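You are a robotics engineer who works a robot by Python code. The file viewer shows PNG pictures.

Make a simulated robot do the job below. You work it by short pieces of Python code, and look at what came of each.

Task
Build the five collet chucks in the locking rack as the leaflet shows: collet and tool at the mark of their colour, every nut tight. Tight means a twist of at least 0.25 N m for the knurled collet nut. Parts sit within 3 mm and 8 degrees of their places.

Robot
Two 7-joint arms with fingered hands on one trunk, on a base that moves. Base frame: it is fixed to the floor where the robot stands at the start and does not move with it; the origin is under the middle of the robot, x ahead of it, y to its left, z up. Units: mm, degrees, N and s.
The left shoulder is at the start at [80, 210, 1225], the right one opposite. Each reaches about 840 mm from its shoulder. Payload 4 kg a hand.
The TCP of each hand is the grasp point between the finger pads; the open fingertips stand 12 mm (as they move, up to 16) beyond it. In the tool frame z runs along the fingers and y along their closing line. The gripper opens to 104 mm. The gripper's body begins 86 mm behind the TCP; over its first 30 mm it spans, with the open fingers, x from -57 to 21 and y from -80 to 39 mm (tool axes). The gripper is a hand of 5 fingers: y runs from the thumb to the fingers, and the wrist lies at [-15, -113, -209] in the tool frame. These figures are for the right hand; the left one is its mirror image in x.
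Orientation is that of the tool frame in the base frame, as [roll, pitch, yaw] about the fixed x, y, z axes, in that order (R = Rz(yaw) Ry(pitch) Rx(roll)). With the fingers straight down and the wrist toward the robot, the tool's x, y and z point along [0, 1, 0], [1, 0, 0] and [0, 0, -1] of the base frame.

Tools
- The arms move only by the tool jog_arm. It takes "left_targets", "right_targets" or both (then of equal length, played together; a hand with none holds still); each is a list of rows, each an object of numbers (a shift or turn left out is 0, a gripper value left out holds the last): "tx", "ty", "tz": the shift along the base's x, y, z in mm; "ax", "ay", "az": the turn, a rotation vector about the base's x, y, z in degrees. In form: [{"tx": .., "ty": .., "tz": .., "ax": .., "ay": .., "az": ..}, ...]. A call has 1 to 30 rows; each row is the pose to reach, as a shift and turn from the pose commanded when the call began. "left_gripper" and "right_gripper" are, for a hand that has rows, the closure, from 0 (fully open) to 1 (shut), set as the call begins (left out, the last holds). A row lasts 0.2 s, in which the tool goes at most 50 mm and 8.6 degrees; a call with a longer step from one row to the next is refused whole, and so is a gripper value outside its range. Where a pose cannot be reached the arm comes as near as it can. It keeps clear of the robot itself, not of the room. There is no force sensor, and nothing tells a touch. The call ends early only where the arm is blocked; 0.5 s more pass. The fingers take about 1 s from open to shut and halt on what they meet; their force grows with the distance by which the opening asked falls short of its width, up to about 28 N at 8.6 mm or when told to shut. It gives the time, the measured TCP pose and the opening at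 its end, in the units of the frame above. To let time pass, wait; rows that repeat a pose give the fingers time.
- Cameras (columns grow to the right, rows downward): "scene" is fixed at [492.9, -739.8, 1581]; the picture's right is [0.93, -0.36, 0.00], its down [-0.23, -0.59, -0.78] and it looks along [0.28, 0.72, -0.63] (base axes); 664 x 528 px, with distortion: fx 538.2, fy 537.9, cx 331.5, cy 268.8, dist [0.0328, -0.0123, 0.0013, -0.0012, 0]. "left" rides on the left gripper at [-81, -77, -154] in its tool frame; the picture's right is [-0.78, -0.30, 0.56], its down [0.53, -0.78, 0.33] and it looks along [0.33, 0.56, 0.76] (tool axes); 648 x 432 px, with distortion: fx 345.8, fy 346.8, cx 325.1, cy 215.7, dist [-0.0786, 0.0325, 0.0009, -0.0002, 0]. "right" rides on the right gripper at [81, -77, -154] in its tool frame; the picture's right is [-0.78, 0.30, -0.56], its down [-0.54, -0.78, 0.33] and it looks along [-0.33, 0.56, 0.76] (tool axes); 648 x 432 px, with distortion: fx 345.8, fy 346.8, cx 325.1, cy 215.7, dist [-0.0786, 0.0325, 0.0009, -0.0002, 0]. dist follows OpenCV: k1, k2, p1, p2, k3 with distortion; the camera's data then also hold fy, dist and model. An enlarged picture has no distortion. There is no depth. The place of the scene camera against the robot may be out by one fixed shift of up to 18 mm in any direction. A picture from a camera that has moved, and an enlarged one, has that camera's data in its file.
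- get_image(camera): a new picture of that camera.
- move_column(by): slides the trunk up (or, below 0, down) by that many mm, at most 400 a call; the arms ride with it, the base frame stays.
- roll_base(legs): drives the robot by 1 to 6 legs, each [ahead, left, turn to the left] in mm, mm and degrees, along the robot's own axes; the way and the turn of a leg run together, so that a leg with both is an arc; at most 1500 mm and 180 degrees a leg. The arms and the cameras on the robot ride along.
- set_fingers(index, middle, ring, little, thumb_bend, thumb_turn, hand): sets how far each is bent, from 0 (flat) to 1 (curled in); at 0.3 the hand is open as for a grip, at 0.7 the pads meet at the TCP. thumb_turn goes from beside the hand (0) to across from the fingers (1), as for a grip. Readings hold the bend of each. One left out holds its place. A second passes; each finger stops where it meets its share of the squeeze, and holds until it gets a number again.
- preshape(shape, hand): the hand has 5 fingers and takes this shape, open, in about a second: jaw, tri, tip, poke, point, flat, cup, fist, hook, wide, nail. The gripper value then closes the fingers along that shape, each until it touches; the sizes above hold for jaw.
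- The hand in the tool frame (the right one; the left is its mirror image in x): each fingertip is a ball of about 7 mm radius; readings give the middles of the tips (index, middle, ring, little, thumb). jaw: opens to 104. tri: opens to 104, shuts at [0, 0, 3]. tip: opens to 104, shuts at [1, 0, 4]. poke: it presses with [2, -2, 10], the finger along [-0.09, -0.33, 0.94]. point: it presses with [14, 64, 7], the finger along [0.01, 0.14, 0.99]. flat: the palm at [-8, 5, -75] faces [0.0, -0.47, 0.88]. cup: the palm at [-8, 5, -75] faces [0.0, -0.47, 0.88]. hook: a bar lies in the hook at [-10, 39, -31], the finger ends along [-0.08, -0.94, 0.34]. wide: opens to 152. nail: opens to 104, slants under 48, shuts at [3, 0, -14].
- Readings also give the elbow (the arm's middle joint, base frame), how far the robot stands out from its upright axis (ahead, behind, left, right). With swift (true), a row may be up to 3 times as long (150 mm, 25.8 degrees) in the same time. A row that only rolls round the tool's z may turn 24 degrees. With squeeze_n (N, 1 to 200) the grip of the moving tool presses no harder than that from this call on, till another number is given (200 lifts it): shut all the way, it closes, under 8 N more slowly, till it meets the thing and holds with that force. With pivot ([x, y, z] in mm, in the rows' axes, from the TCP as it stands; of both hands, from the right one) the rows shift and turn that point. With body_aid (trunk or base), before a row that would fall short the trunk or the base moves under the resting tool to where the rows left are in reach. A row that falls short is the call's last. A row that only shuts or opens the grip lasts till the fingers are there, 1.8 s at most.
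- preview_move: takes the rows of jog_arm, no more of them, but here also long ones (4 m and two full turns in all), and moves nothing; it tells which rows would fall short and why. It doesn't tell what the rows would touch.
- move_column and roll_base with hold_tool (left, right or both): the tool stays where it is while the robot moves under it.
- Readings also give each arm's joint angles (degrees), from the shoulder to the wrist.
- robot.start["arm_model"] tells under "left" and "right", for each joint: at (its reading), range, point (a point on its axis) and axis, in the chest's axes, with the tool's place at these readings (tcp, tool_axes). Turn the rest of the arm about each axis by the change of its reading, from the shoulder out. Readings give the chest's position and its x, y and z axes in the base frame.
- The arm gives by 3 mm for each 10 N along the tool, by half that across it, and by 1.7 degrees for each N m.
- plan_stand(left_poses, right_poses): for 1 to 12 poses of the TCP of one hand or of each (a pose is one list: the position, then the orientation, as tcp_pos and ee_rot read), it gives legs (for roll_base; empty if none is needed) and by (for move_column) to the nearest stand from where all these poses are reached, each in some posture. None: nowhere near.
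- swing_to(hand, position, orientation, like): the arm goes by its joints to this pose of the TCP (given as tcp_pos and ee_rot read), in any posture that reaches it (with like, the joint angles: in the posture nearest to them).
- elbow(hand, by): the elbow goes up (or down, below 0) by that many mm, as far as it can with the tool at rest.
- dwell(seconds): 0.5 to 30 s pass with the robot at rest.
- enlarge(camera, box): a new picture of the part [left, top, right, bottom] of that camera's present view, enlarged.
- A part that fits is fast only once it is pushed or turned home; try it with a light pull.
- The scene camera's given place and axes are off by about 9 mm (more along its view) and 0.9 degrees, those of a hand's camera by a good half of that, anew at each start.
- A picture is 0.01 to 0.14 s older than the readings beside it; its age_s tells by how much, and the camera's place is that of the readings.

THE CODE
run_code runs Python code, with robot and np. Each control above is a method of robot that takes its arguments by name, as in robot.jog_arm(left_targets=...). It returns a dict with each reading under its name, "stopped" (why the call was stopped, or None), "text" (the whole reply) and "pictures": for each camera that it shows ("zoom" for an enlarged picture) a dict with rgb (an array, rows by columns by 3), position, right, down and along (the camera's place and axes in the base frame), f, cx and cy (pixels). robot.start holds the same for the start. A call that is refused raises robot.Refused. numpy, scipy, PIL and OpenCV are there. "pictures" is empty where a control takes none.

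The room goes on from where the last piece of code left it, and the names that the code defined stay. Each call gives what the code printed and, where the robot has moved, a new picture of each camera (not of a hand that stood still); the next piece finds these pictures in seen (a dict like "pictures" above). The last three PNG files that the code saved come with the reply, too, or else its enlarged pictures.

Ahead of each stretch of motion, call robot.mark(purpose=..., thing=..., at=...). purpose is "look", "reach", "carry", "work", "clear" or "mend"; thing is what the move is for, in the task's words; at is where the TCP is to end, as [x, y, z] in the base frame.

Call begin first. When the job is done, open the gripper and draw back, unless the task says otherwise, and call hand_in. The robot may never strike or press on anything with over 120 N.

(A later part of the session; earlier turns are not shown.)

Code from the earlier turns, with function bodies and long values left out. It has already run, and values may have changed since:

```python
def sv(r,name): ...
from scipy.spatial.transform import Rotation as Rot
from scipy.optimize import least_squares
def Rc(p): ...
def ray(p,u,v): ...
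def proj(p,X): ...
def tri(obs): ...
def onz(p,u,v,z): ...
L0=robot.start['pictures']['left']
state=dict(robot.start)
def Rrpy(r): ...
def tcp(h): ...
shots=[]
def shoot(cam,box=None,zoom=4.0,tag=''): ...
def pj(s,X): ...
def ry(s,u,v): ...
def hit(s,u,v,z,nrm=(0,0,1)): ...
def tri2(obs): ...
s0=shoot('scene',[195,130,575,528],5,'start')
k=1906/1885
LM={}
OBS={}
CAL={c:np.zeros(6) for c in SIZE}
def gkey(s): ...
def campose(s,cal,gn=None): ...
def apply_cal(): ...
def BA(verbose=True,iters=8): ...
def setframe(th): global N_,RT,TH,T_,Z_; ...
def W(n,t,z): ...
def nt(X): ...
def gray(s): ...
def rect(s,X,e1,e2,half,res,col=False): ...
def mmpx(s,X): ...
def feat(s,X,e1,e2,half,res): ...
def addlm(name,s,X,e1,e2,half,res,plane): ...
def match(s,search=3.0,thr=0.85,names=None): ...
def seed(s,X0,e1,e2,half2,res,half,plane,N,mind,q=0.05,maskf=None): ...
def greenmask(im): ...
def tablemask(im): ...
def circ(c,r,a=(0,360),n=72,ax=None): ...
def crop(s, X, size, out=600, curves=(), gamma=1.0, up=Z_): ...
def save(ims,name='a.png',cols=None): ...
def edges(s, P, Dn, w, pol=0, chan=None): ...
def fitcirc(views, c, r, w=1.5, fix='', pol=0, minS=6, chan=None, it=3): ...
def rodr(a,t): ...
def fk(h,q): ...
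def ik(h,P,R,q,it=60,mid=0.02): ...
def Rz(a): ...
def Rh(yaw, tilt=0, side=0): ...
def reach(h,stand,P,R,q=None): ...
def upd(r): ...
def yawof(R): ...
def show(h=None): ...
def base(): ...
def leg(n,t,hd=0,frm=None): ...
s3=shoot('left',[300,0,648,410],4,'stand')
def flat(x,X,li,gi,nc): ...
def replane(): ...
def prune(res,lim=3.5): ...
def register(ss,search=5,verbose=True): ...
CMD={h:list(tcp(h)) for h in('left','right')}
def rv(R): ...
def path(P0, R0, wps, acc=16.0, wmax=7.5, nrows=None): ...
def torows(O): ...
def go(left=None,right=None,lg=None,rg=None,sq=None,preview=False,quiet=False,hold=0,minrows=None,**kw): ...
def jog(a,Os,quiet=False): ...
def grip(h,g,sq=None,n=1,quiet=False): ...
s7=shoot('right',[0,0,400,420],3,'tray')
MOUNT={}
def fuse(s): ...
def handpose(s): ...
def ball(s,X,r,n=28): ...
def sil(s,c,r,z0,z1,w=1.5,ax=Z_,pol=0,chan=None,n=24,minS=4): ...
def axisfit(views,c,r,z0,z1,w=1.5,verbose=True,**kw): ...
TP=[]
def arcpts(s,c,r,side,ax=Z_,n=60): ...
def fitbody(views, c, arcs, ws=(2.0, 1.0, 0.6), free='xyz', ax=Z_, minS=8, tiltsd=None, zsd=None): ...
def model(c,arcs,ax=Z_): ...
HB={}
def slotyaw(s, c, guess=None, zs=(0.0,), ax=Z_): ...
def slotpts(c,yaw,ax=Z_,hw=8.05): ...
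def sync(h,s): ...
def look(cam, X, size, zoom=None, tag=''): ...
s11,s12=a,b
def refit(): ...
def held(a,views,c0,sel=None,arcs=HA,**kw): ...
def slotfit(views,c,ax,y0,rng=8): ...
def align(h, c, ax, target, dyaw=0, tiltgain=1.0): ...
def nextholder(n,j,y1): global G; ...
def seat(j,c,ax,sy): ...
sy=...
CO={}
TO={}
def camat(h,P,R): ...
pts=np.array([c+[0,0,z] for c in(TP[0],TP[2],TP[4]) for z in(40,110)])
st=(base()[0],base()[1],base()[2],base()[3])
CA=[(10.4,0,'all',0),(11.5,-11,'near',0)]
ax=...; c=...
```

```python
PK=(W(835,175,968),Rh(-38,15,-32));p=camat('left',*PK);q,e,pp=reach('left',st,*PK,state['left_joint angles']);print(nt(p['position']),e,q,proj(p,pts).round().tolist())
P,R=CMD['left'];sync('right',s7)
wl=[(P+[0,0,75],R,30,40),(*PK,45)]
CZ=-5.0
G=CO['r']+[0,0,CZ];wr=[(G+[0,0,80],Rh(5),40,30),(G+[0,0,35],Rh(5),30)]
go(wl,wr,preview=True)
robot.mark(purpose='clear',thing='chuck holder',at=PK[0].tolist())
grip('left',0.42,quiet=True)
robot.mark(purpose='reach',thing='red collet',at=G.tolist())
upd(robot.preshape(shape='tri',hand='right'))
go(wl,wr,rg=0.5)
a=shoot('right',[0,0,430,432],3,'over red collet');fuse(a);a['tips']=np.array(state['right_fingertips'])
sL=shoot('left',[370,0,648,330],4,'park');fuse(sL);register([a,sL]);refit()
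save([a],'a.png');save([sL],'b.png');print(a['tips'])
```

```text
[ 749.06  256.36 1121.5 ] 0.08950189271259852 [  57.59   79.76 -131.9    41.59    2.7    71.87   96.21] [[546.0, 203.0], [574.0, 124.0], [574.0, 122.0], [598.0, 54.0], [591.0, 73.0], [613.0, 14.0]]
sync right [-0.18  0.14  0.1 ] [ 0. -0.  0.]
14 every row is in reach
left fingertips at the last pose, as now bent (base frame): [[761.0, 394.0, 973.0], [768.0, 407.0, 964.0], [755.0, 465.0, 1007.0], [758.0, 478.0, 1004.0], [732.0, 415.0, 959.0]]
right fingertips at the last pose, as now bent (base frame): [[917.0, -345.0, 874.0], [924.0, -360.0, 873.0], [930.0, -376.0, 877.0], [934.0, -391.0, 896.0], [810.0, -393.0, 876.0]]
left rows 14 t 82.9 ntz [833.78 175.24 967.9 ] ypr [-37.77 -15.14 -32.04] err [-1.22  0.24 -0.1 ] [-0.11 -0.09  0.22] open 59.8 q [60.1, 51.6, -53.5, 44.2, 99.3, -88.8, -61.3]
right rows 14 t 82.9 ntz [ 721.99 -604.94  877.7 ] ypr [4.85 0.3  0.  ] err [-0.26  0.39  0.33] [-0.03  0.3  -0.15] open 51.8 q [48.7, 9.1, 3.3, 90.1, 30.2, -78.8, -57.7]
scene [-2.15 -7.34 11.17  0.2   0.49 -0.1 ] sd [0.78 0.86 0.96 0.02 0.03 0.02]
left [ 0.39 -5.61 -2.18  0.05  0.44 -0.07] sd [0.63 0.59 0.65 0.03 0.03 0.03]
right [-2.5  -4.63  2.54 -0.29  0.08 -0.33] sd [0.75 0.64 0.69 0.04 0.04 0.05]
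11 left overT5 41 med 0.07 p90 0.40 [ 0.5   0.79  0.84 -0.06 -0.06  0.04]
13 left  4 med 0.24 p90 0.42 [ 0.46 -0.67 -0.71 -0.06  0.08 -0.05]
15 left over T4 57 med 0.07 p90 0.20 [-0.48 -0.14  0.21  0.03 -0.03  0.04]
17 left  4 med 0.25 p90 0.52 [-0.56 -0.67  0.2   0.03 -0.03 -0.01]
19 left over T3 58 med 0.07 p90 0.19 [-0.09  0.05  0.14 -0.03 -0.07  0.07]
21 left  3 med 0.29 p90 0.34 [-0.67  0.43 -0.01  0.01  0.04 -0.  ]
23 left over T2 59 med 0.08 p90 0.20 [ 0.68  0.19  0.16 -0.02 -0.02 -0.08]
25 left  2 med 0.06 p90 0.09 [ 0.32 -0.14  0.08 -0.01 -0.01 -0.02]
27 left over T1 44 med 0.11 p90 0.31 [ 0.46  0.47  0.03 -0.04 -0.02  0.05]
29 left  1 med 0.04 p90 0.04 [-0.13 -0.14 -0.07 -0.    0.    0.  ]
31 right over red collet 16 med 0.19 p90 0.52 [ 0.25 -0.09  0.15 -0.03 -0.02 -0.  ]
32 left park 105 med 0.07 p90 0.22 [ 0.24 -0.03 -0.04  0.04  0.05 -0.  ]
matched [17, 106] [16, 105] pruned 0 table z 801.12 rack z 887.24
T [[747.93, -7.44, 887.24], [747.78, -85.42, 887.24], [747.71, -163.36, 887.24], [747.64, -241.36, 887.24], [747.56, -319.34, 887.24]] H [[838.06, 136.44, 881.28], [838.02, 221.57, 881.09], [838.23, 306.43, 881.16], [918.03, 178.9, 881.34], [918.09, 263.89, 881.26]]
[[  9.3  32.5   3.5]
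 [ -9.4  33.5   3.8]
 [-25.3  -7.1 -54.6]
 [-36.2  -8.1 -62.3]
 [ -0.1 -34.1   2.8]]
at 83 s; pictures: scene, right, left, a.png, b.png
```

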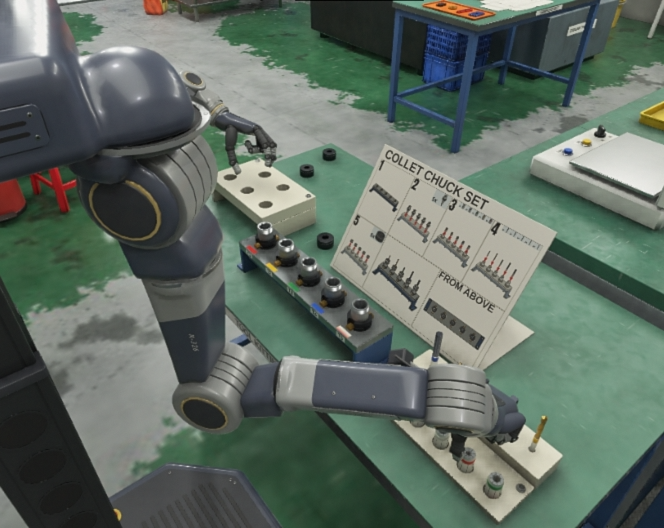

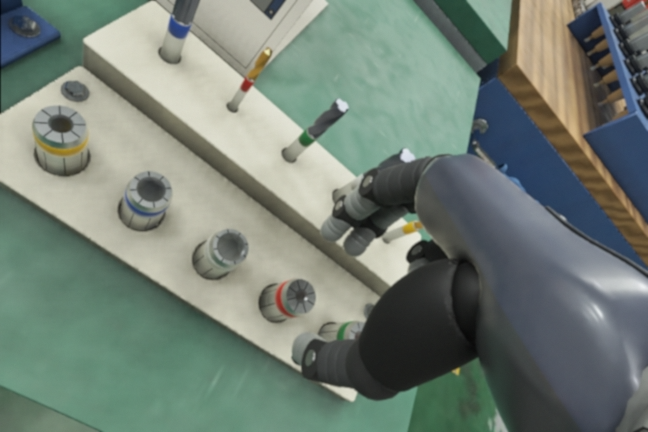

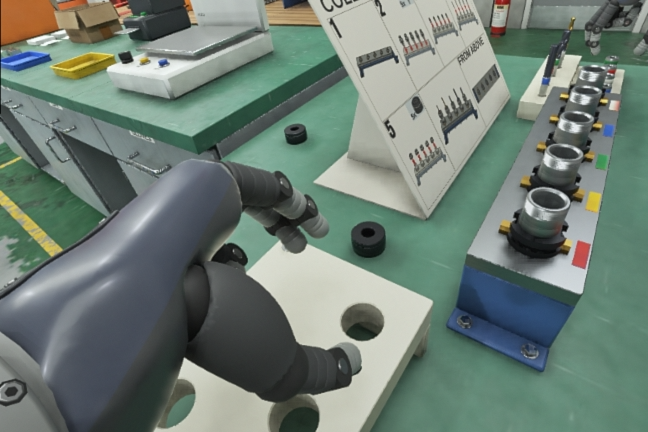

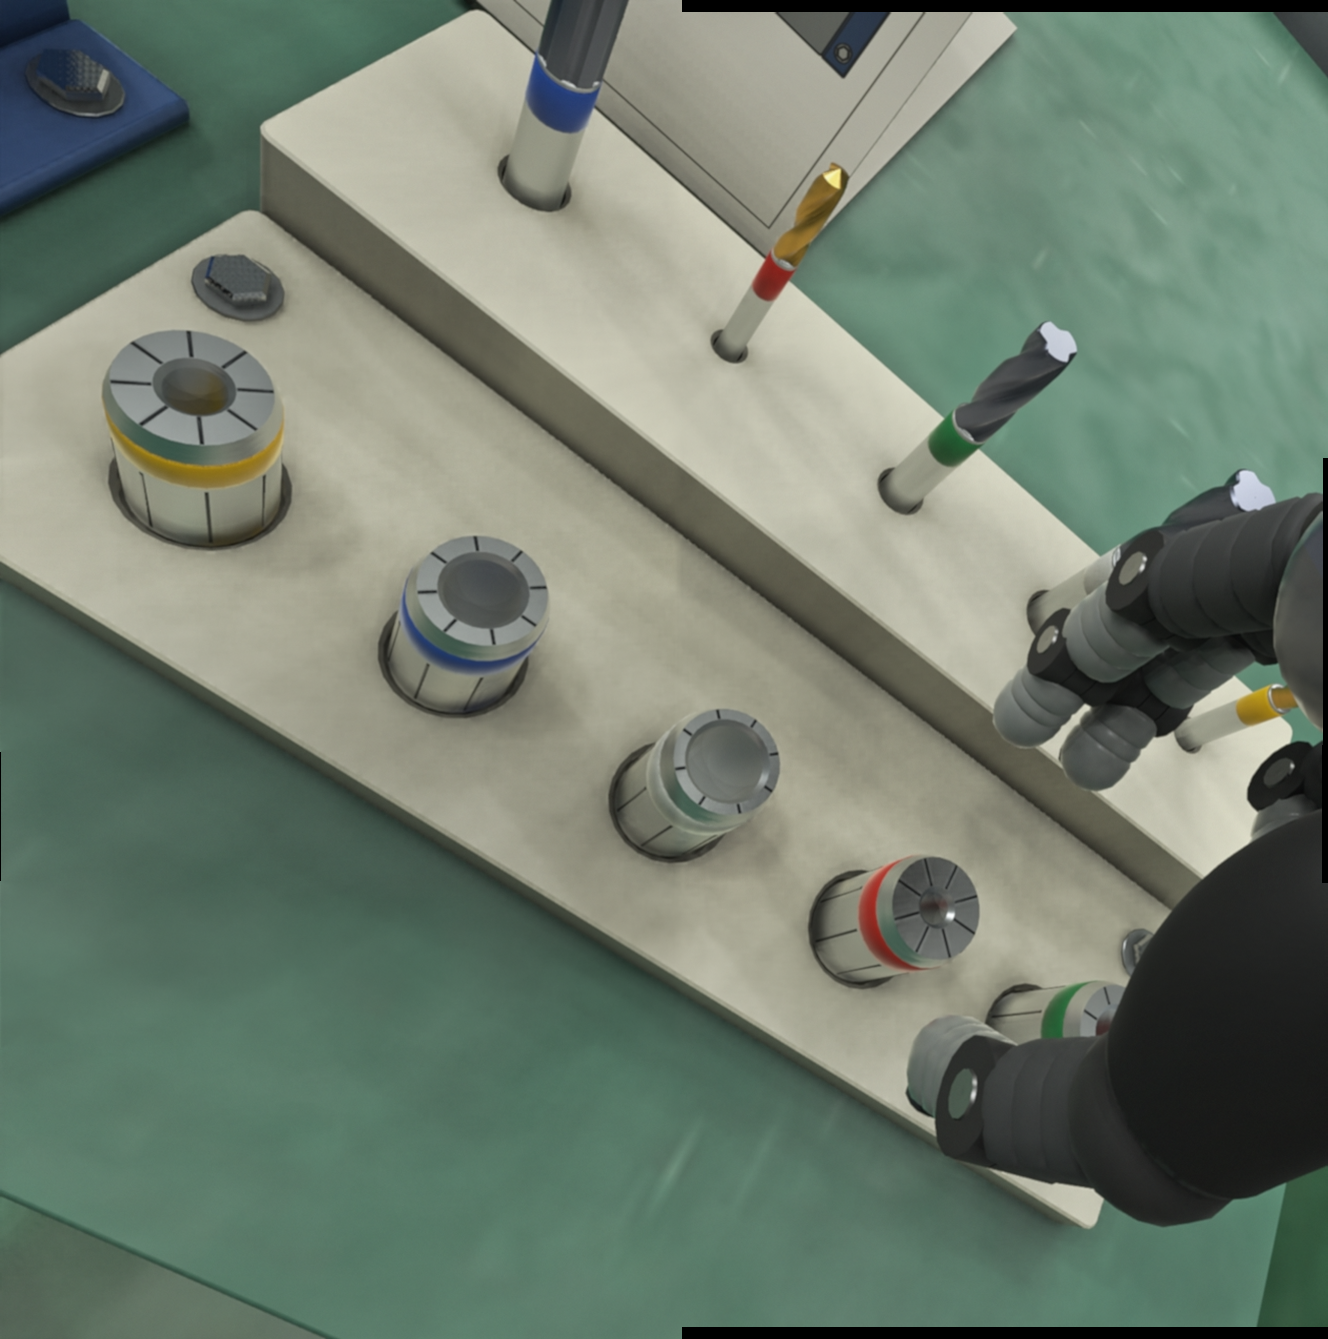

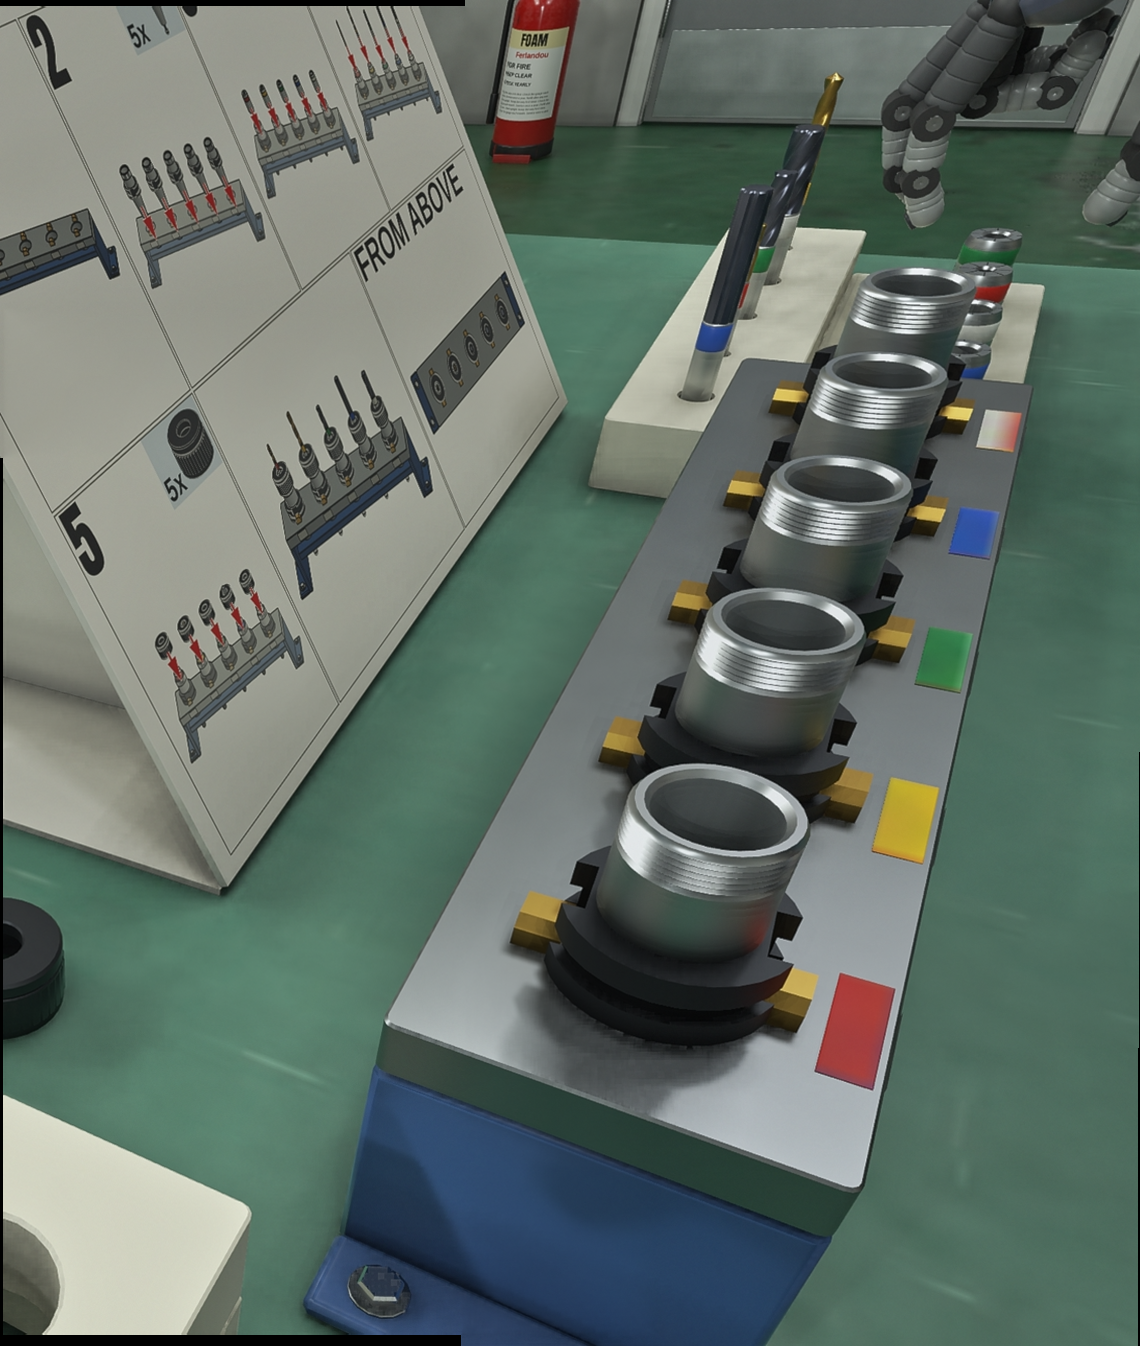

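```python
s31=a
sS=shoot('scene',[245,212,385,345],6,'holders in');apply_cal()
NA=[(15.9,-0.8,(105,255),0),(13.3,0,(-50,50),1),(23,-45,(-75,75),1),(11.8,-1.5,(110,250),1)]
NO=[]
for j in range(5):
    c,ax,q=fitbody([sS,(sL,[0,1,3] if j else None)],TP[j]+[0,0,45],NA,ws=(1.2,0.8,0.5));NO.append(c);print(j,nt(c-TP[j]),q)
save([crop(s,NO[j]-[0,0,10],55,400,model(NO[j],NA),0.7) for s in (sS,sL) for j in range(5)],'a.png',5)
def refitC(ns):
    for n in ns: CO[n]=fitbody([s0,s7,s11]+([s31] if n!='g' else []),CO[n],CA[:1],ws=(1.2,.6))[0];print(n,nt(CO[n]),end=' ')
refitC(CO)
sync('right',s31)
G=CO['r']+[0,0,CZ]
go(None,[(G,Rh(5),14)])
grip('right',1.0,15)
b=look('right',G-[0,0,8],80,3)
save([crop(b,G-[0,0,8],70,700,model(CO['r'],[(10.4,0),(11.6,-12.5),(13,-34)]),0.7)],'b.png')
```

```text
0 [-0.76 -0.02 45.89] {(33, 0): (59, -0.02, 0.06), (33, 1): (60, -0.01, 0.02), (33, 2): (8, 0.13, 0.03), (33, 3): (60, -0.01, 0.03), (32, 0): (60, -0.06, 0.16), (32, 1): (60, -0.0, 0.03), (32, 2): (15, 0.27, 0.03), (32, 3): (60, 0.0, 0.04)}
1 [ 0.16 -0.28 45.79] {(33, 0): (59, -0.05, 0.1), (33, 1): (60, -0.0, 0.0), (33, 2): (9, 0.14, 0.05), (33, 3): (60, -0.0, 0.0), (32, 0): (51, -0.15, 0.18), (32, 1): (60, -0.01, 0.03), (32, 3): (60, 0.02, 0.04)}
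2 [ 0.33  0.24 45.03] {(33, 0): (54, -0.07, 0.07), (33, 1): (60, -0.05, 0.0), (33, 2): (10, 0.2, 0.03), (33, 3): (60, 0.0, 0.0), (32, 0): (24, 0.09, 0.17), (32, 1): (31, 0.03, 0.1), (32, 3): (4, 0.23, 0.03)}
3 [-0.42  0.56 45.79] {(33, 0): (49, -0.13, 0.07), (33, 1): (60, -0.03, 0.02), (33, 2): (13, 0.24, 0.05), (33, 3): (60, 0.02, 0.02), (32, 0): (50, -0.12, 0.12), (32, 1): (60, -0.03, 0.01), (32, 3): (60, 0.01, 0.04)}
4 [-0.41  0.48 45.65] {(33, 0): (53, -0.15, 0.06), (33, 1): (60, -0.05, 0.04), (33, 2): (16, 0.21, 0.05), (33, 3): (60, 0.04, 0.03), (32, 0): (41, -0.09, 0.08), (32, 1): (42, -0.04, 0.03), (32, 3): (57, 0.03, 0.04)}
y [ 722.53 -449.24  847.17] b [ 722.53 -501.2   847.05] w [ 722.49 -553.18  847.14] r [ 722.47 -605.14  847.14] g [ 722.5  -657.13  847.08] sync right [-0.66  1.3   0.62] [-0.08  0.32 -0.13]
right rows 3 t 83.9 ntz [ 723.38 -605.88  842.  ] ypr [ 4.95 -0.2  -0.2 ] err [ 0.91 -0.74 -0.14] [-0.18 -0.22 -0.05] open 51.8 q [48.7, 8.1, 3.6, 84.0, 31.8, -72.7, -61.9]
right rows 1 t 85.8 ntz [ 723.35 -605.98  842.  ] ypr [ 4.95 -0.2  -0.2 ] err [ 0.88 -0.83 -0.14] [-0.18 -0.22 -0.05] open 15.8 q [48.7, 8.1, 3.6, 84.0, 31.8, -72.7, -61.9]
  tips [[8.7, 13.1, 3.8], [-9.2, 12.7, 3.2], [-25.3, -7.2, -56.6], [-36.3, -8.1, -63.9], [-0.3, -17.3, 3.2]] [0.65, 0.66, 0.96, 0.98, 0.63, 1.0]
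at 86 s; pictures: scene, right, a.png, b.png
```

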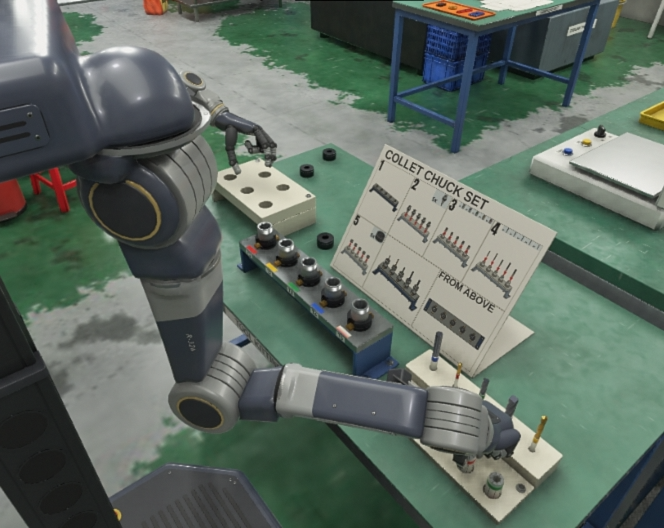

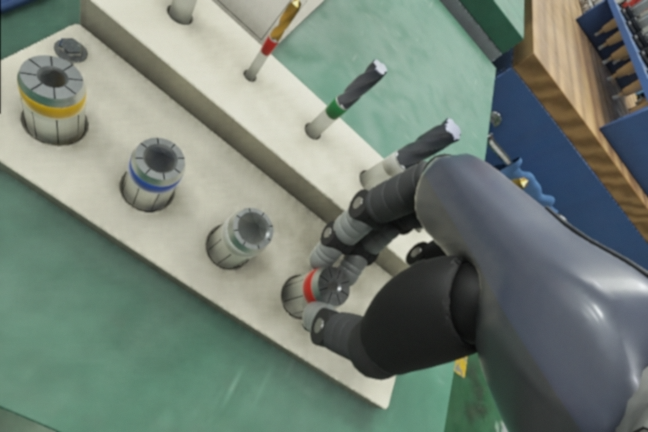

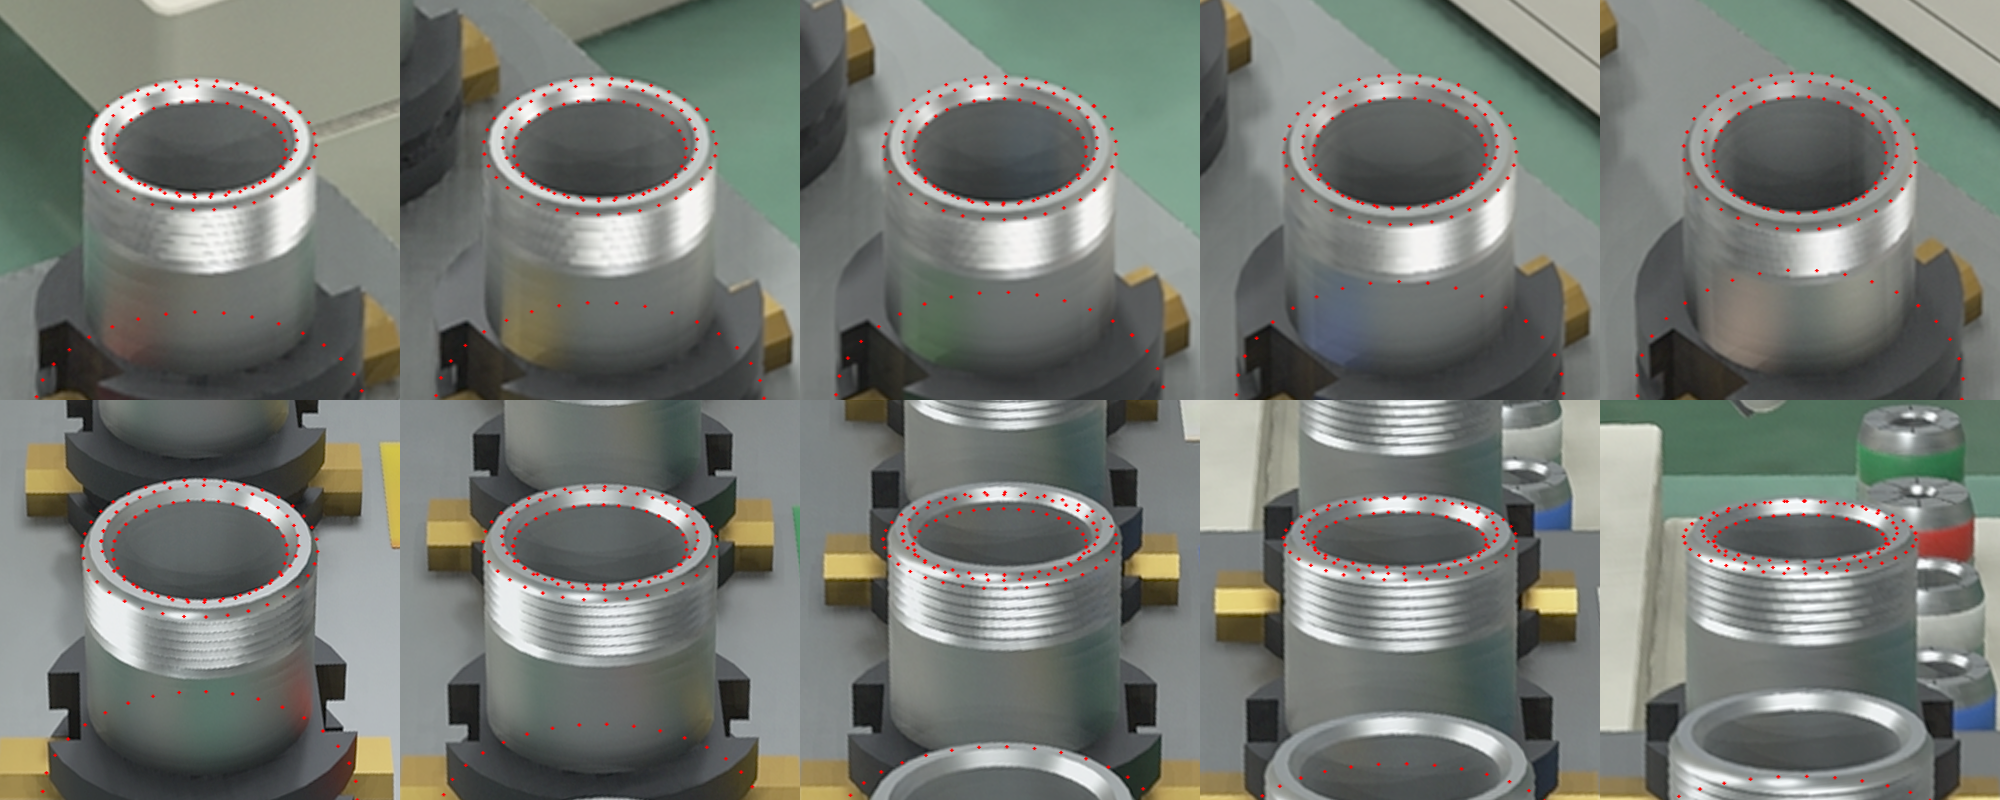

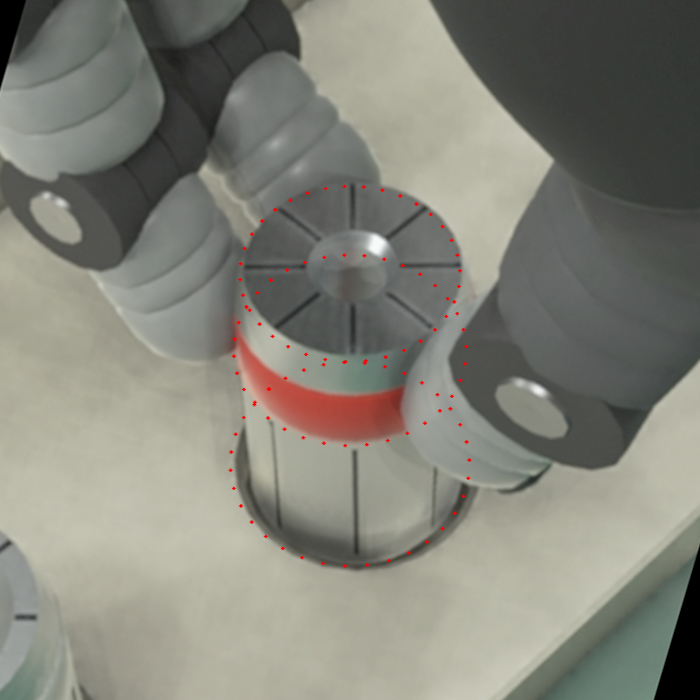

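```python
NO[2]=fitbody([sS,(sL,[0,1,3])],TP[2]+[0,0,45.75],NA,ws=(1.2,0.8,0.5),free='xy')[0];print(nt(NO[2]-TP[2]))
YR=[40,32,24,16,10]
def carryC(G,y0,j):
    A=NO[j]+[0,0,47];g=nt(G)
    robot.mark(purpose='carry',thing='collet to T%d'%(j+1),at=(NO[j]+[0,0,12]).tolist())
    wr=[(G+[0,0,20],Rh(y0),22,0),(W(g[0],g[1],1010),Rh(y0),45,90),(np.r_[A[:2],1010],Rh(YR[j]),45,35),(A,Rh(YR[j]),25)]
    return wr,A
wr,A=carryC(G,5,0);go(None,wr,preview=True);go(None,wr);print(state['right_fingertips'],nt(state['right_elbow']))
def views(tag,X,size=90):
    a=shoot('right',[0,0,430,432],3,tag);fuse(a);a['tips']=np.array(state['right_fingertips'])
    l=shoot('left',[400,0,648,230],5,tag);fuse(l);register([a,l],verbose=False);return a,l
a,l=views('over T1',A);b=look('scene',A-[0,0,25],90)
save([crop(s,A-[0,0,28],90,600,[],0.7) for s in (a,l,b)],'b.png')
```

```text
[-0.16 -0.76 45.75]
20 every row is in reach
right fingertips at the last pose, as now bent (base frame): [[718.0, 223.0, 976.0], [733.0, 213.0, 977.0], [735.0, 187.0, 1037.0], [744.0, 180.0, 1044.0], [709.0, 193.0, 977.0]]
right rows 20 t 90.8 ntz [747.42  -7.94 980.7 ] ypr [39.85 -0.2   0.3 ] err [ 0.26 -0.48  0.57] [ 0.36  0.04 -0.15] open 14.0 q [-19.7, 32.1, -39.7, 88.5, 7.5, -78.0, 22.3]
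[[8.7, 13.1, 3.8], [-10.1, 11.8, 3.7], [-24.7, -4.5, -65.3], [-36.9, -6.2, -70.4], [-0.3, -15.3, 2.9]] [ 554.25 -341.31 1057.  ]
matched [20, 87] [23, 87] pruned 1 table z 799.64 rack z 885.80
at 91 s; pictures: scene, right, b.png
```

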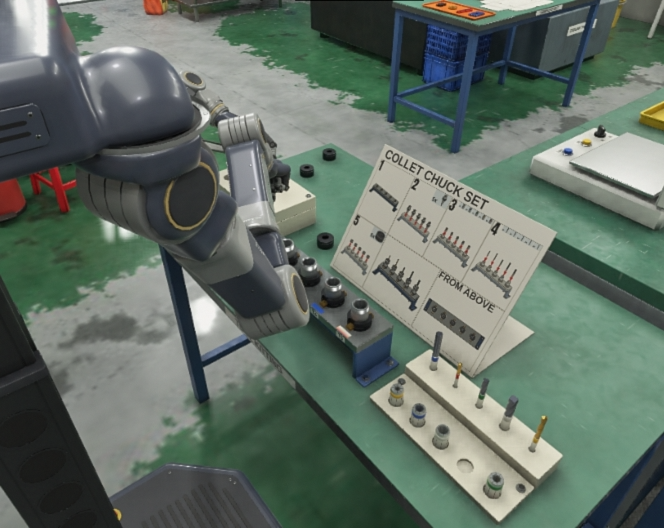

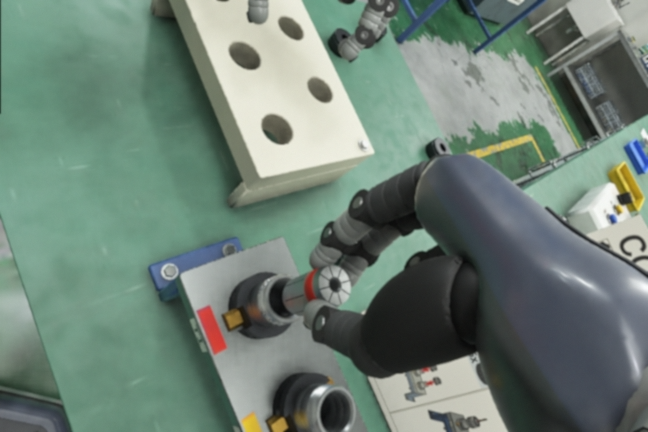

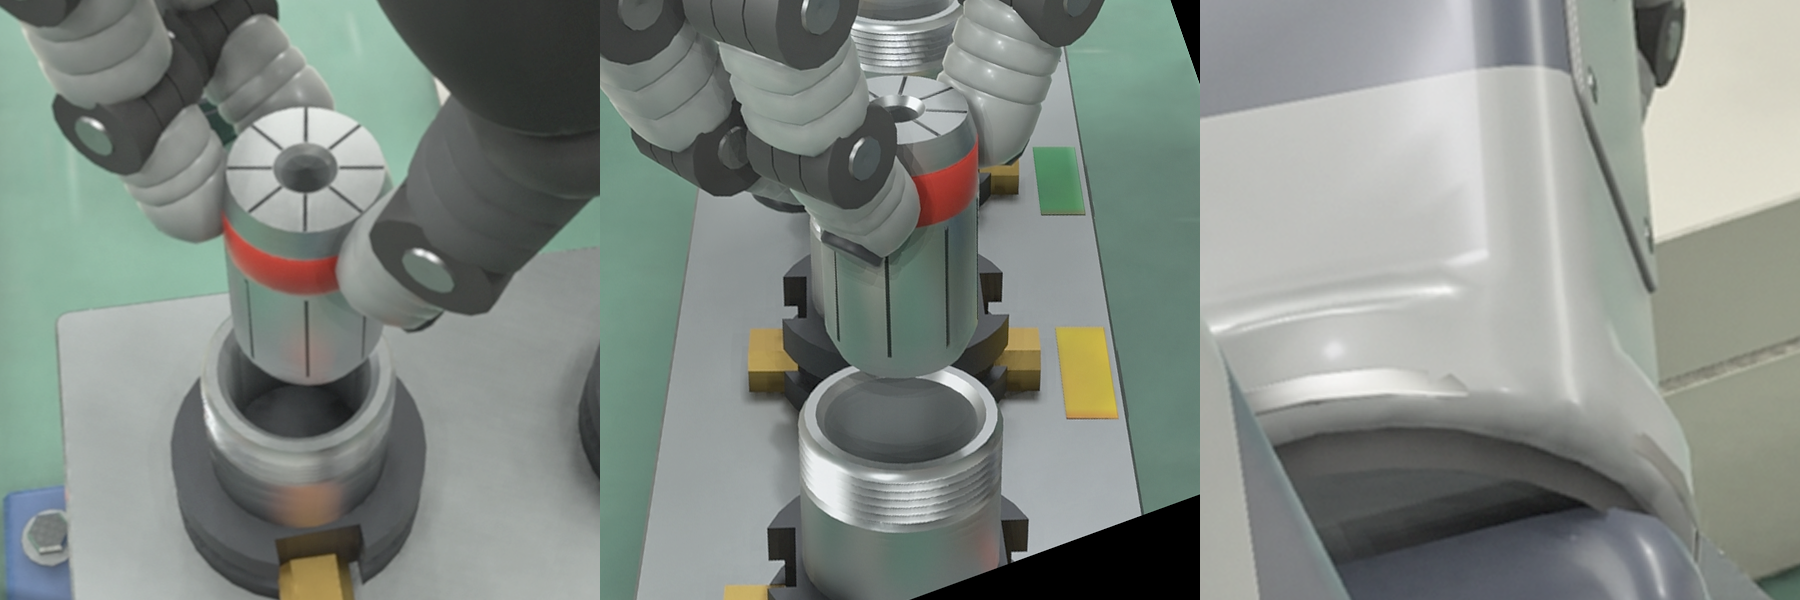

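```python
res=BA();replane()
for s in (sL,l,a): print(s['id'],nt(s['raw'][0]),nt(s['raw'][2]),nt(s['p']))
refit();refitC(CO)
def refitN():
    for j in range(5):
        NO[j]=fitbody([sS,(sL,[0,1,3])],np.r_[NO[j][:2],TP[j][2]+45.75],NA,ws=(1.2,0.8,0.5),free='xy')[0]
    print([nt(NO[j]-TP[j]).round(2).tolist() for j in range(5)])
refitN()
```

```text
scene [-2.28 -6.25 11.85  0.2   0.48 -0.1 ] sd [0.68 0.76 0.88 0.02 0.03 0.02]
left [ 1.11 -4.92 -1.22  0.05  0.43 -0.07] sd [0.56 0.55 0.54 0.03 0.03 0.03]
right [-3.4  -4.    3.44 -0.3   0.07 -0.32] sd [0.67 0.54 0.57 0.04 0.04 0.04]
15 left over T4 57 med 0.08 p90 0.14 [-0.51 -0.2   0.19  0.02 -0.02  0.03]
17 left  4 med 0.20 p90 0.68 [-0.59 -0.68  0.13  0.02 -0.03 -0.02]
19 left over T3 58 med 0.06 p90 0.16 [-0.1   0.03  0.13 -0.03 -0.06  0.06]
21 left  3 med 0.22 p90 0.33 [-0.71  0.45 -0.03  0.01  0.05 -0.01]
23 left over T2 59 med 0.07 p90 0.23 [ 0.71  0.27  0.15 -0.03 -0.02 -0.09]
25 left  2 med 0.08 p90 0.12 [ 0.27 -0.14  0.1  -0.01 -0.01 -0.02]
27 left over T1 44 med 0.11 p90 0.34 [ 0.5   0.62  0.04 -0.04 -0.02  0.04]
29 left  1 med 0.02 p90 0.02 [-0.07 -0.05 -0.02 -0.    0.    0.  ]
31 right over red collet 16 med 0.21 p90 0.43 [ 0.27  0.    0.17 -0.03 -0.02  0.01]
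32 left park 105 med 0.06 p90 0.16 [ 0.09  0.82 -0.14  0.04  0.06 -0.01]
35 right over T1 22 med 0.20 p90 0.38 [ 0.13 -0.41 -0.21 -0.02 -0.01 -0.02]
36 left over T1 87 med 0.06 p90 0.11 [ 0.22 -1.06 -0.18 -0.02  0.    0.05]
32 [ 748.09  257.63 1116.1 ] [833.78 175.24 967.9 ] [ 748.13  255.89 1120.09]
36 [ 749.04  260.79 1115.8 ] [835.32 177.91 968.4 ] [ 748.93  256.93 1120.14]
35 [ 635.54    3.38 1134.4 ] [747.42  -7.94 980.7 ] [ 636.84    8.74 1131.3 ]
T [[747.76, -7.15, 885.82], [747.62, -85.15, 885.82], [747.55, -163.12, 885.82], [747.48, -241.15, 885.82], [747.39, -319.15, 885.82]] H [[837.86, 136.76, 879.97], [837.87, 221.82, 879.87], [837.99, 306.73, 880.0], [917.87, 179.2, 880.02], [917.88, 264.16, 880.17]]
y [ 722.38 -449.07  845.69] b [ 722.35 -501.06  845.6 ] w [ 722.34 -553.05  845.65] r [ 722.32 -605.02  845.65] g [ 722.35 -657.04  845.58] [[-0.56, -0.06, 45.75], [0.24, -0.49, 45.75], [-0.15, -0.75, 45.75], [-0.34, 0.44, 45.75], [-0.47, 0.26, 45.75]]
at 91 s; pictures: none, as the robot has not moved
```

```python
def fitbody(views,c,arcs,ws=(2.0,1.0,0.6),free='xyz',ax=Z_,minS=8,tiltsd=None,zsd=None,ret=False):
    # arcs: (r,dz,side,pol[,chan]); side 'L','R' = silhouette line with dz=(z0,z1)
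    x=np.r_[c,ax[0]/ax[2]*30,ax[1]/ax[2]*30];x0=x.copy();fi=[i for i,kk in enumerate('xyzab') if kk in free]
    AX=lambda y:np.array([y[3]/30,y[4]/30,1])/np.linalg.norm([y[3]/30,y[4]/30,1])
    for w in ws:
        E=[];a=AX(x)
        for s in views:
            s,sel=s if isinstance(s,tuple) else (s,None)
            for j,A in enumerate(arcs):
                if sel is not None and j not in sel: continue
                if A[2] in('L','R'):
                    e=np.cross(x[:3]-s['p'],a);e/=np.linalg.norm(e);e=e*(1 if A[2]=='R' else -1);P=x[:3]+np.linspace(*A[1],30)[:,None]*a+A[0]*e;D=np.tile(e,(30,1))
                else: P,D=arcpts(s,x[:3]+A[1]*a,A[0],A[2],a)
                uv,st=edges(s,P,D,w,A[3],A[4] if len(A)>4 else None);uv=uv[st>minS]
                if len(uv): E.append((s['p'],np.c_[(uv-[s['cx'],s['cy']])/s['f'],np.ones(len(uv))]@s['R'].T,A,(s['id'],j)))
        def parts(y):
            a=AX(y);o=[]
            for p,d,A,_ in E:
                if A[2] in('L','R'):
                    m=np.cross(d,a);m/=np.linalg.norm(m,axis=1)[:,None];o.append((m@(p-y[:3]))*(1 if A[2]=='R' else -1)-A[0])
                else:
                    C=y[:3]+A[1]*a;o.append(np.linalg.norm(p+d*(((C-p)@a)/(d@a))[:,None]-C,axis=1)-A[0])
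            return o
        def f(q):
            y=x.copy();y[fi]=q;ex=[]
            if zsd: ex.append((y[2]-x0[2])/zsd*.3)
            if tiltsd: ex+=list((y[3:]-x0[3:])/(30*np.radians(tiltsd))*.3)
            return np.concatenate(parts(y)+[ex])
        x[fi]=least_squares(f,x[fi],loss='cauchy',f_scale=max(0.12,w/6)).x
    return x[:3],AX(x),{e[3]:(len(o),round(float(np.median(o)),2),round(float(np.median(abs(o-np.median(o)))),2)) for e,o in zip(E,parts(x))}
def model(c,arcs,ax=Z_): return [circ(c+A[1]*ax,A[0],n=36,ax=ax) for A in arcs if np.isscalar(A[1])]
NU={};STORE=dict(TP=TP,NO=NO,CO=CO,HB=HB,NU=NU)
_register=register
def register(ss,search=5,verbose=False):
    cnt={}
    for (n,i) in OBS: cnt[n]=cnt.get(n,0)+1
    ns=[n for n in LM if cnt.get(n,0)>=4];X0=np.array([LM[n]['X'] for n in ns])
    _register(ss,search,verbose);X1=np.array([LM[n]['X'] for n in ns])
    d=np.linalg.norm(X1-X0-np.median(X1-X0,0),axis=1);ok=d<np.percentile(d,85)+1e-9;X0,X1=X0[ok],X1[ok]
    m0,m1=X0.mean(0),X1.mean(0);Rr=Rot.align_vectors(X1-m1,X0-m0)[0].as_matrix();sc=np.linalg.norm(X1-m1)/np.linalg.norm(X0-m0)
    for D in STORE.values():
        for kk in(range(len(D)) if isinstance(D,list) else D): D[kk]=m1+sc*Rr@(D[kk]-m0)
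    print('frame moved',nt(m1-m0))
P,R=handpose(a)
CB=[(10.4,0,'all',0),(11.6,(-36,-16),'L',0),(11.6,(-36,-16),'R',0),(11.6,-12.5,(-60,30),0),(11.6,-4.6,(-60,20),0)]
c,ax=held(a,[a,(l,[0,1,2])],P+R@[0,-0.8,-5],arcs=CB,tiltsd=3)
for L in(40,42,44):
    print(L,(lambda o:((o[0]-c)[2]-L,o[2]))(fitbody([a,l],c-ax*L,[(10.4,0,(-50,50),0)],free='z',ax=ax)))
save([crop(s,c-[0,0,28],80,700,model(c,CB+[(10.4,-42)],ax)+model(NO[0],NA[:2]),0.7) for s in (a,l)],'b.png')
```

```text
held [747.74  -8.31 983.87] tilt [1.3  0.59] in hand [-0.26  0.88 -3.64] [-0.08  1.53] {(35, 0): (60, 0.0, 0.02), (35, 1): (30, 0.02, 0.0), (35, 2): (5, -0.18, 0.31), (35, 3): (56, 0.08, 0.08), (35, 4): (60, -0.01, 0.03), (36, 0): (41, 0.0, 0.05), (36, 1): (28, 0.01, 0.03), (36, 2): (30, 0.06, 0.21)}
40 (np.float64(-79.41476112989062), {(35, 0): (60, -0.18, 0.05), (36, 0): (57, 0.08, 0.1)})
42 (np.float64(-81.42159458982167), {(35, 0): (60, -0.24, 0.05), (36, 0): (56, 0.06, 0.1)})
44 (np.float64(-86.9461269451632), {(36, 0): (6, 0.01, 0.03)})
at 91 s; pictures: b.png
```

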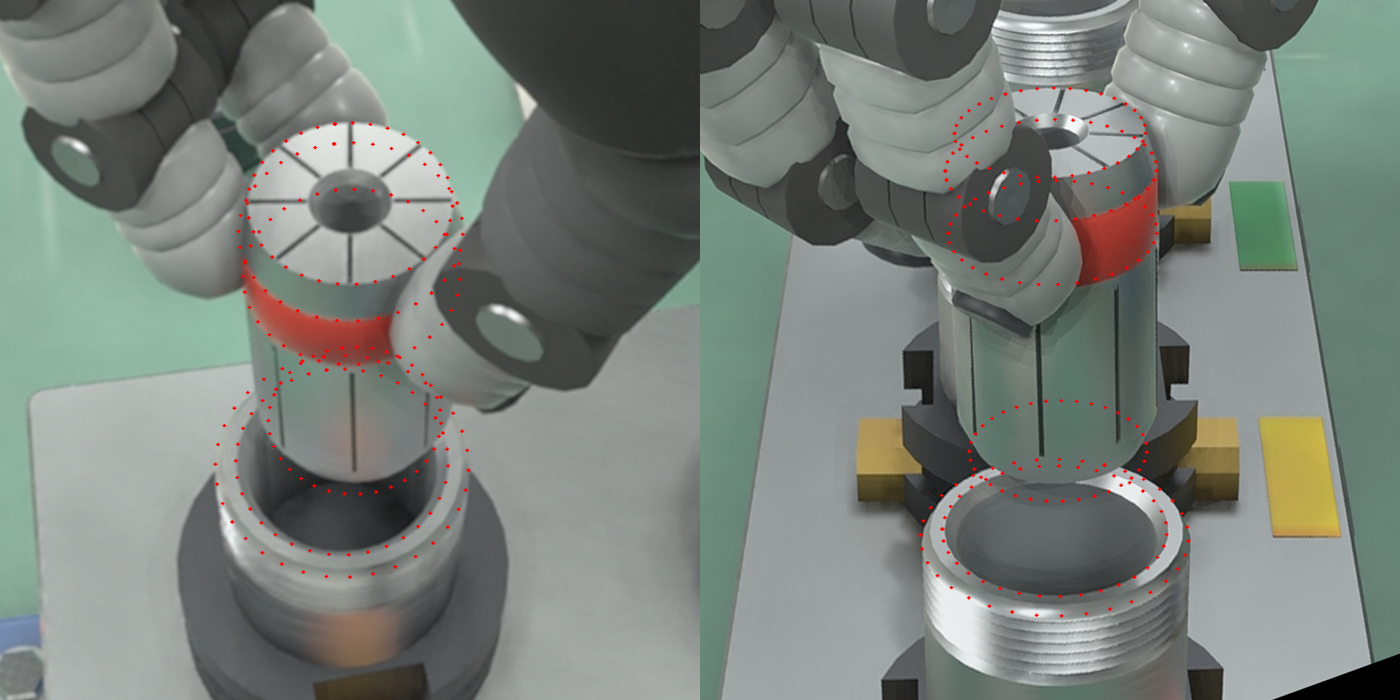

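```python
NA2=[(13.3,0,(-60,60),1),(15.9,(-9,-2),'L',0),(15.9,(-9,-2),'R',0),(15.9,-10.6,(-60,60),0)]
def mouth(j,a,l):
    m,_,q=fitbody([(a,[0,1,2]),(l,[0,1,2])],NO[j],NA2,ws=(1.2,0.7,0.5),free='xy',minS=5);print('mouth',nt(m-NO[j]),q);return m
CB=[(10.4,0,'all',0),(11.6,(-34,-16),'L',0),(11.6,(-34,-16),'R',0),(11.6,-12.5,(-60,30),0),(11.6,-4.6,(-60,20),0),(10.0,-39.8,(-50,50),0)]
def insC(j,c,ax,m,a):
    sync('right',a);P1,R1=align('right',c-ax*39.8,ax,m)
    go(None,[(P1+[0,0,4],R1,8,2),(P1-[0,0,5],R1,5,1),(P1-[0,0,25.8],R1,8)])
    a2=look('right',m,70,3);l2=look('left',m,70,6);register([a2,l2])
    c2,ax2=held(a2,[(a2,[0,4]),(l2,[0])],m+[0,0,14],arcs=CB,tiltsd=1);print('above mouth',nt(c2-NO[j]))
    save([crop(s,m+[0,0,3],70,600,model(c2,CB[:1],ax2),0.7) for s in (a2,l2)],'a.png');return c2
c,ax=held(a,[a,(l,[0,1,2,5])],c,arcs=CB,tiltsd=3)
m=mouth(0,a,l)
c2=insC(0,c,ax,m,a)
```

```text
held [747.75  -8.31 983.85] tilt [1.36 0.63] in hand [-0.27  0.89 -3.62] [-0.09  1.6 ] {(35, 0): (60, 0.02, 0.04), (35, 1): (30, 0.03, 0.0), (35, 2): (5, -0.24, 0.26), (35, 3): (56, 0.09, 0.1), (35, 4): (60, -0.02, 0.0), (35, 5): (60, 0.03, 0.04), (36, 0): (40, -0.02, 0.05), (36, 1): (28, 0.0, 0.05), (36, 2): (30, 0.03, 0.21), (36, 5): (59, -0.02, 0.05)}
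mouth [-0.18 -0.12  0.  ] {(35, 0): (60, -0.09, 0.05), (35, 1): (30, 0.11, 0.0), (35, 2): (30, -0.02, 0.02), (36, 0): (60, -0.07, 0.03), (36, 1): (30, -0.04, 0.05), (36, 2): (30, 0.08, 0.0)}
sync right [-0.27 -1.2   0.09] [ 0.33  0.07 -0.18]
right rows 6 t 92.3 ntz [748.08  -7.83 944.1 ] ypr [39.86 -1.4  -0.3 ] err [ 1.84 -0.19  2.17] [-0.29  0.02  0.02] open 13.2 q [-19.1, 27.8, -40.9, 85.5, 4.0, -70.4, 22.2]
matched [3, 1] [3, 1] pruned 0 table z 799.59 rack z 885.75
frame moved [-0.06  0.32 -0.06]
held [747.5   -7.1  946.27] tilt [-1.06  0.01] in hand [-0.65  0.85 -2.47] [0.38 0.66] {(38, 0): (59, 0.02, 0.05), (38, 4): (60, 0.02, 0.03), (39, 0): (39, -0.17, 0.28)}
above mouth [ 0.46 -0.16 14.78]
at 92 s; pictures: scene, right, a.png
```

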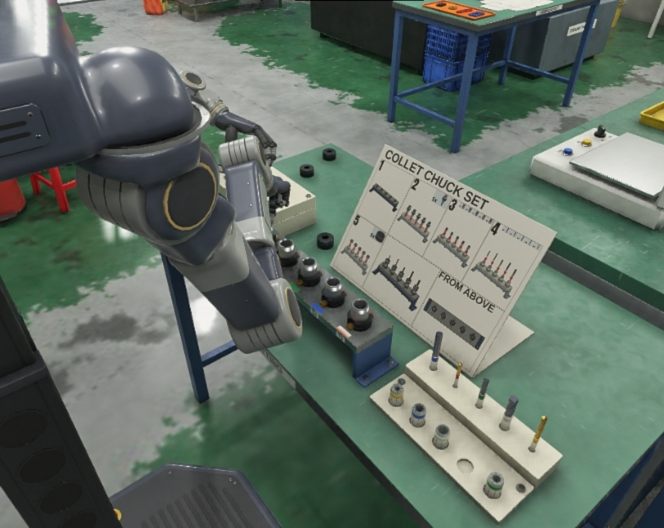

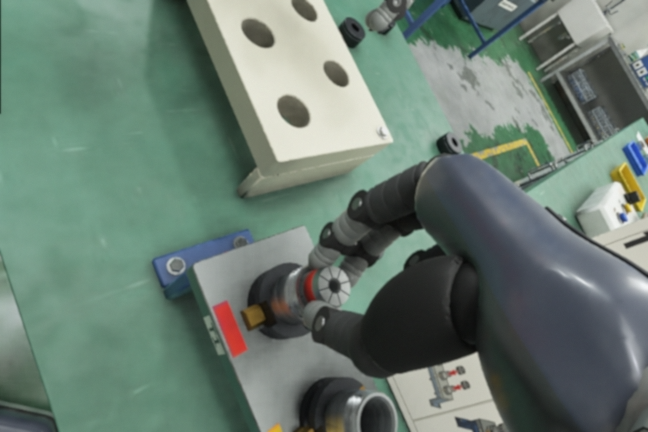

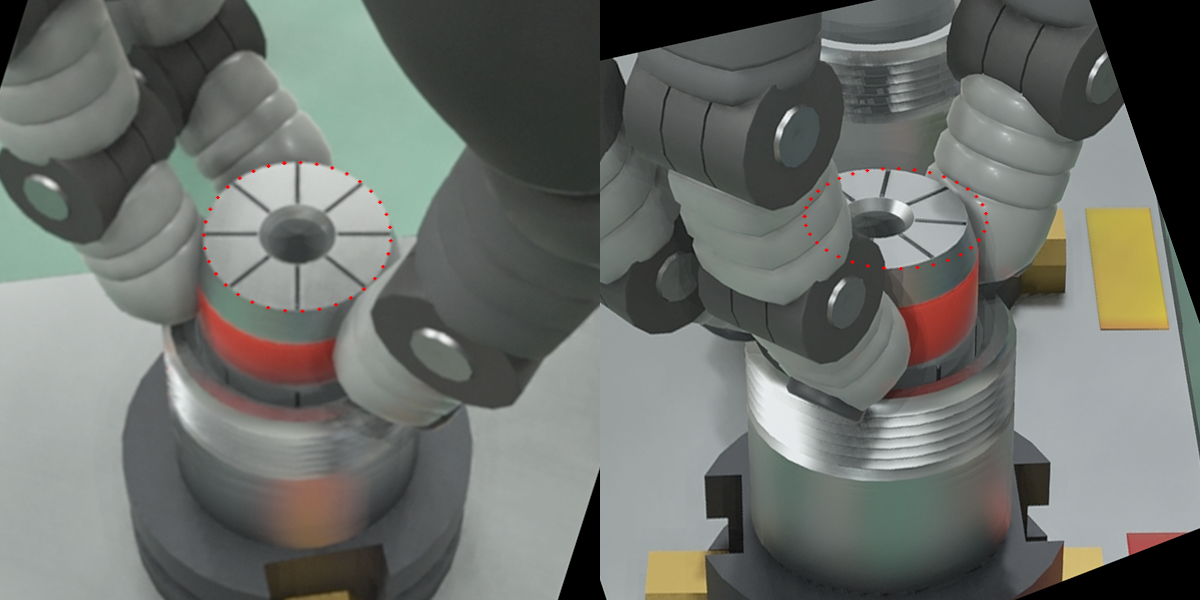

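```python
def nextC(n,j,y0=5):
    global G
    P,R=CMD['right']
    robot.mark(purpose='clear',thing='collet',at=(P+[0,0,40]).tolist())
    grip('right',0.52,quiet=True)
    G=CO[n]+[0,0,-4.5]
    robot.mark(purpose='reach',thing={'y':'yellow','g':'green','b':'blue','w':'white'}[n]+' collet',at=G.tolist())
    go(None,[(np.r_[P[:2],1000],R,30,35),(np.r_[G[:2],1000],Rh(y0),45,70),(G+[0,0,30],Rh(y0),40,10),(G,Rh(y0),18)])
    grip('right',1.0,15)
    assert 9<state['right_opening']<21
    wr,A=carryC(G,y0,j);go(None,wr)
    a,l=views('over T%d'%(j+1),A);P,R=handpose(a)
    c,ax=held(a,[a,(l,[0,1,2,5])],P+R@[0,0.3,-4.5],arcs=CB,tiltsd=3,ws=(2.5,1.5,0.8,0.6));m=mouth(j,a,l)
    save([crop(s,c-[0,0,28],80,600,model(c,CB,ax)+model(m,NA[:2]),0.7) for s in (a,l)],'b.png')
    for i in range(j):
        t,_,q=fitbody([l],NO[i]+[0,0,12.5],[(10.4,0,'all',0)],free='z',ws=(3,1.5,0.8));print('collet',i,'stands',(t-NO[i])[2],q)
    return a,l,c,ax,m
a,l,c,ax,m=nextC('y',1)
save([crop(l,NO[0]+[0,0,5],60,600,[],0.7)],'a.png')
```

```text
right rows 17 t 97.8 ntz [ 722.45 -449.69  840.7 ] ypr [ 5.35  0.2  -0.2 ] err [ 0.08 -0.86 -0.43] [-0.22  0.18  0.35] open 50.1 q [33.0, -11.5, -5.7, 101.6, 21.0, -59.7, -39.0]
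right rows 1 t 99.5 ntz [ 722.65 -449.75  841.1 ] ypr [ 5.35  0.1  -0.3 ] err [ 0.27 -0.92 -0.03] [-0.31  0.07  0.35] open 13.3 q [33.0, -11.5, -5.7, 101.7, 20.9, -59.6, -38.9]
  tips [[9.0, 11.3, 5.4], [-8.3, 13.2, 4.2], [-24.7, -7.5, -56.3], [-37.0, -7.6, -63.3], [-0.3, -17.9, 3.6]] [0.66, 0.65, 0.96, 0.97, 0.63, 1.0]
right rows 14 t 102.7 ntz [746.69 -85.31 977.6 ] ypr [32.05  0.1  -0.2 ] err [-1.04  0.06 -0.9 ] [-0.22 -0.02  0.05] open 12.5 q [-10.3, 22.0, -39.1, 100.1, 1.9, -82.0, 19.8]
matched [31, 93] [35, 92] pruned 1 table z 799.12 rack z 885.35
frame moved [-0.   -0.06 -0.45]
held [748.12 -85.14 982.72] tilt [0.87 1.32] in hand [-0.87  0.67 -4.62] [0.43 1.28] {(40, 0): (56, 0.02, 0.04), (40, 1): (30, 0.07, 0.03), (40, 2): (6, -0.22, 0.23), (40, 3): (54, 0.19, 0.11), (40, 4): (60, -0.08, 0.0), (40, 5): (60, 0.0, 0.07), (41, 0): (40, 0.04, 0.04), (41, 1): (26, -0.03, 0.1), (41, 2): (30, -0.09, 0.05), (41, 5): (52, -0.02, 0.05)}
mouth [-0.14  0.    0.  ] {(40, 0): (60, -0.09, 0.06), (40, 1): (29, 0.12, 0.0), (40, 2): (30, 0.0, 0.0), (41, 0): (60, -0.11, 0.05), (41, 1): (30, 0.03, 0.05), (41, 2): (30, 0.14, 0.0)}
collet 0 stands 12.023023140596706 {(41, 0): (51, -0.05, 0.1)}
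at 103 s; pictures: scene, right, b.png, a.png
```

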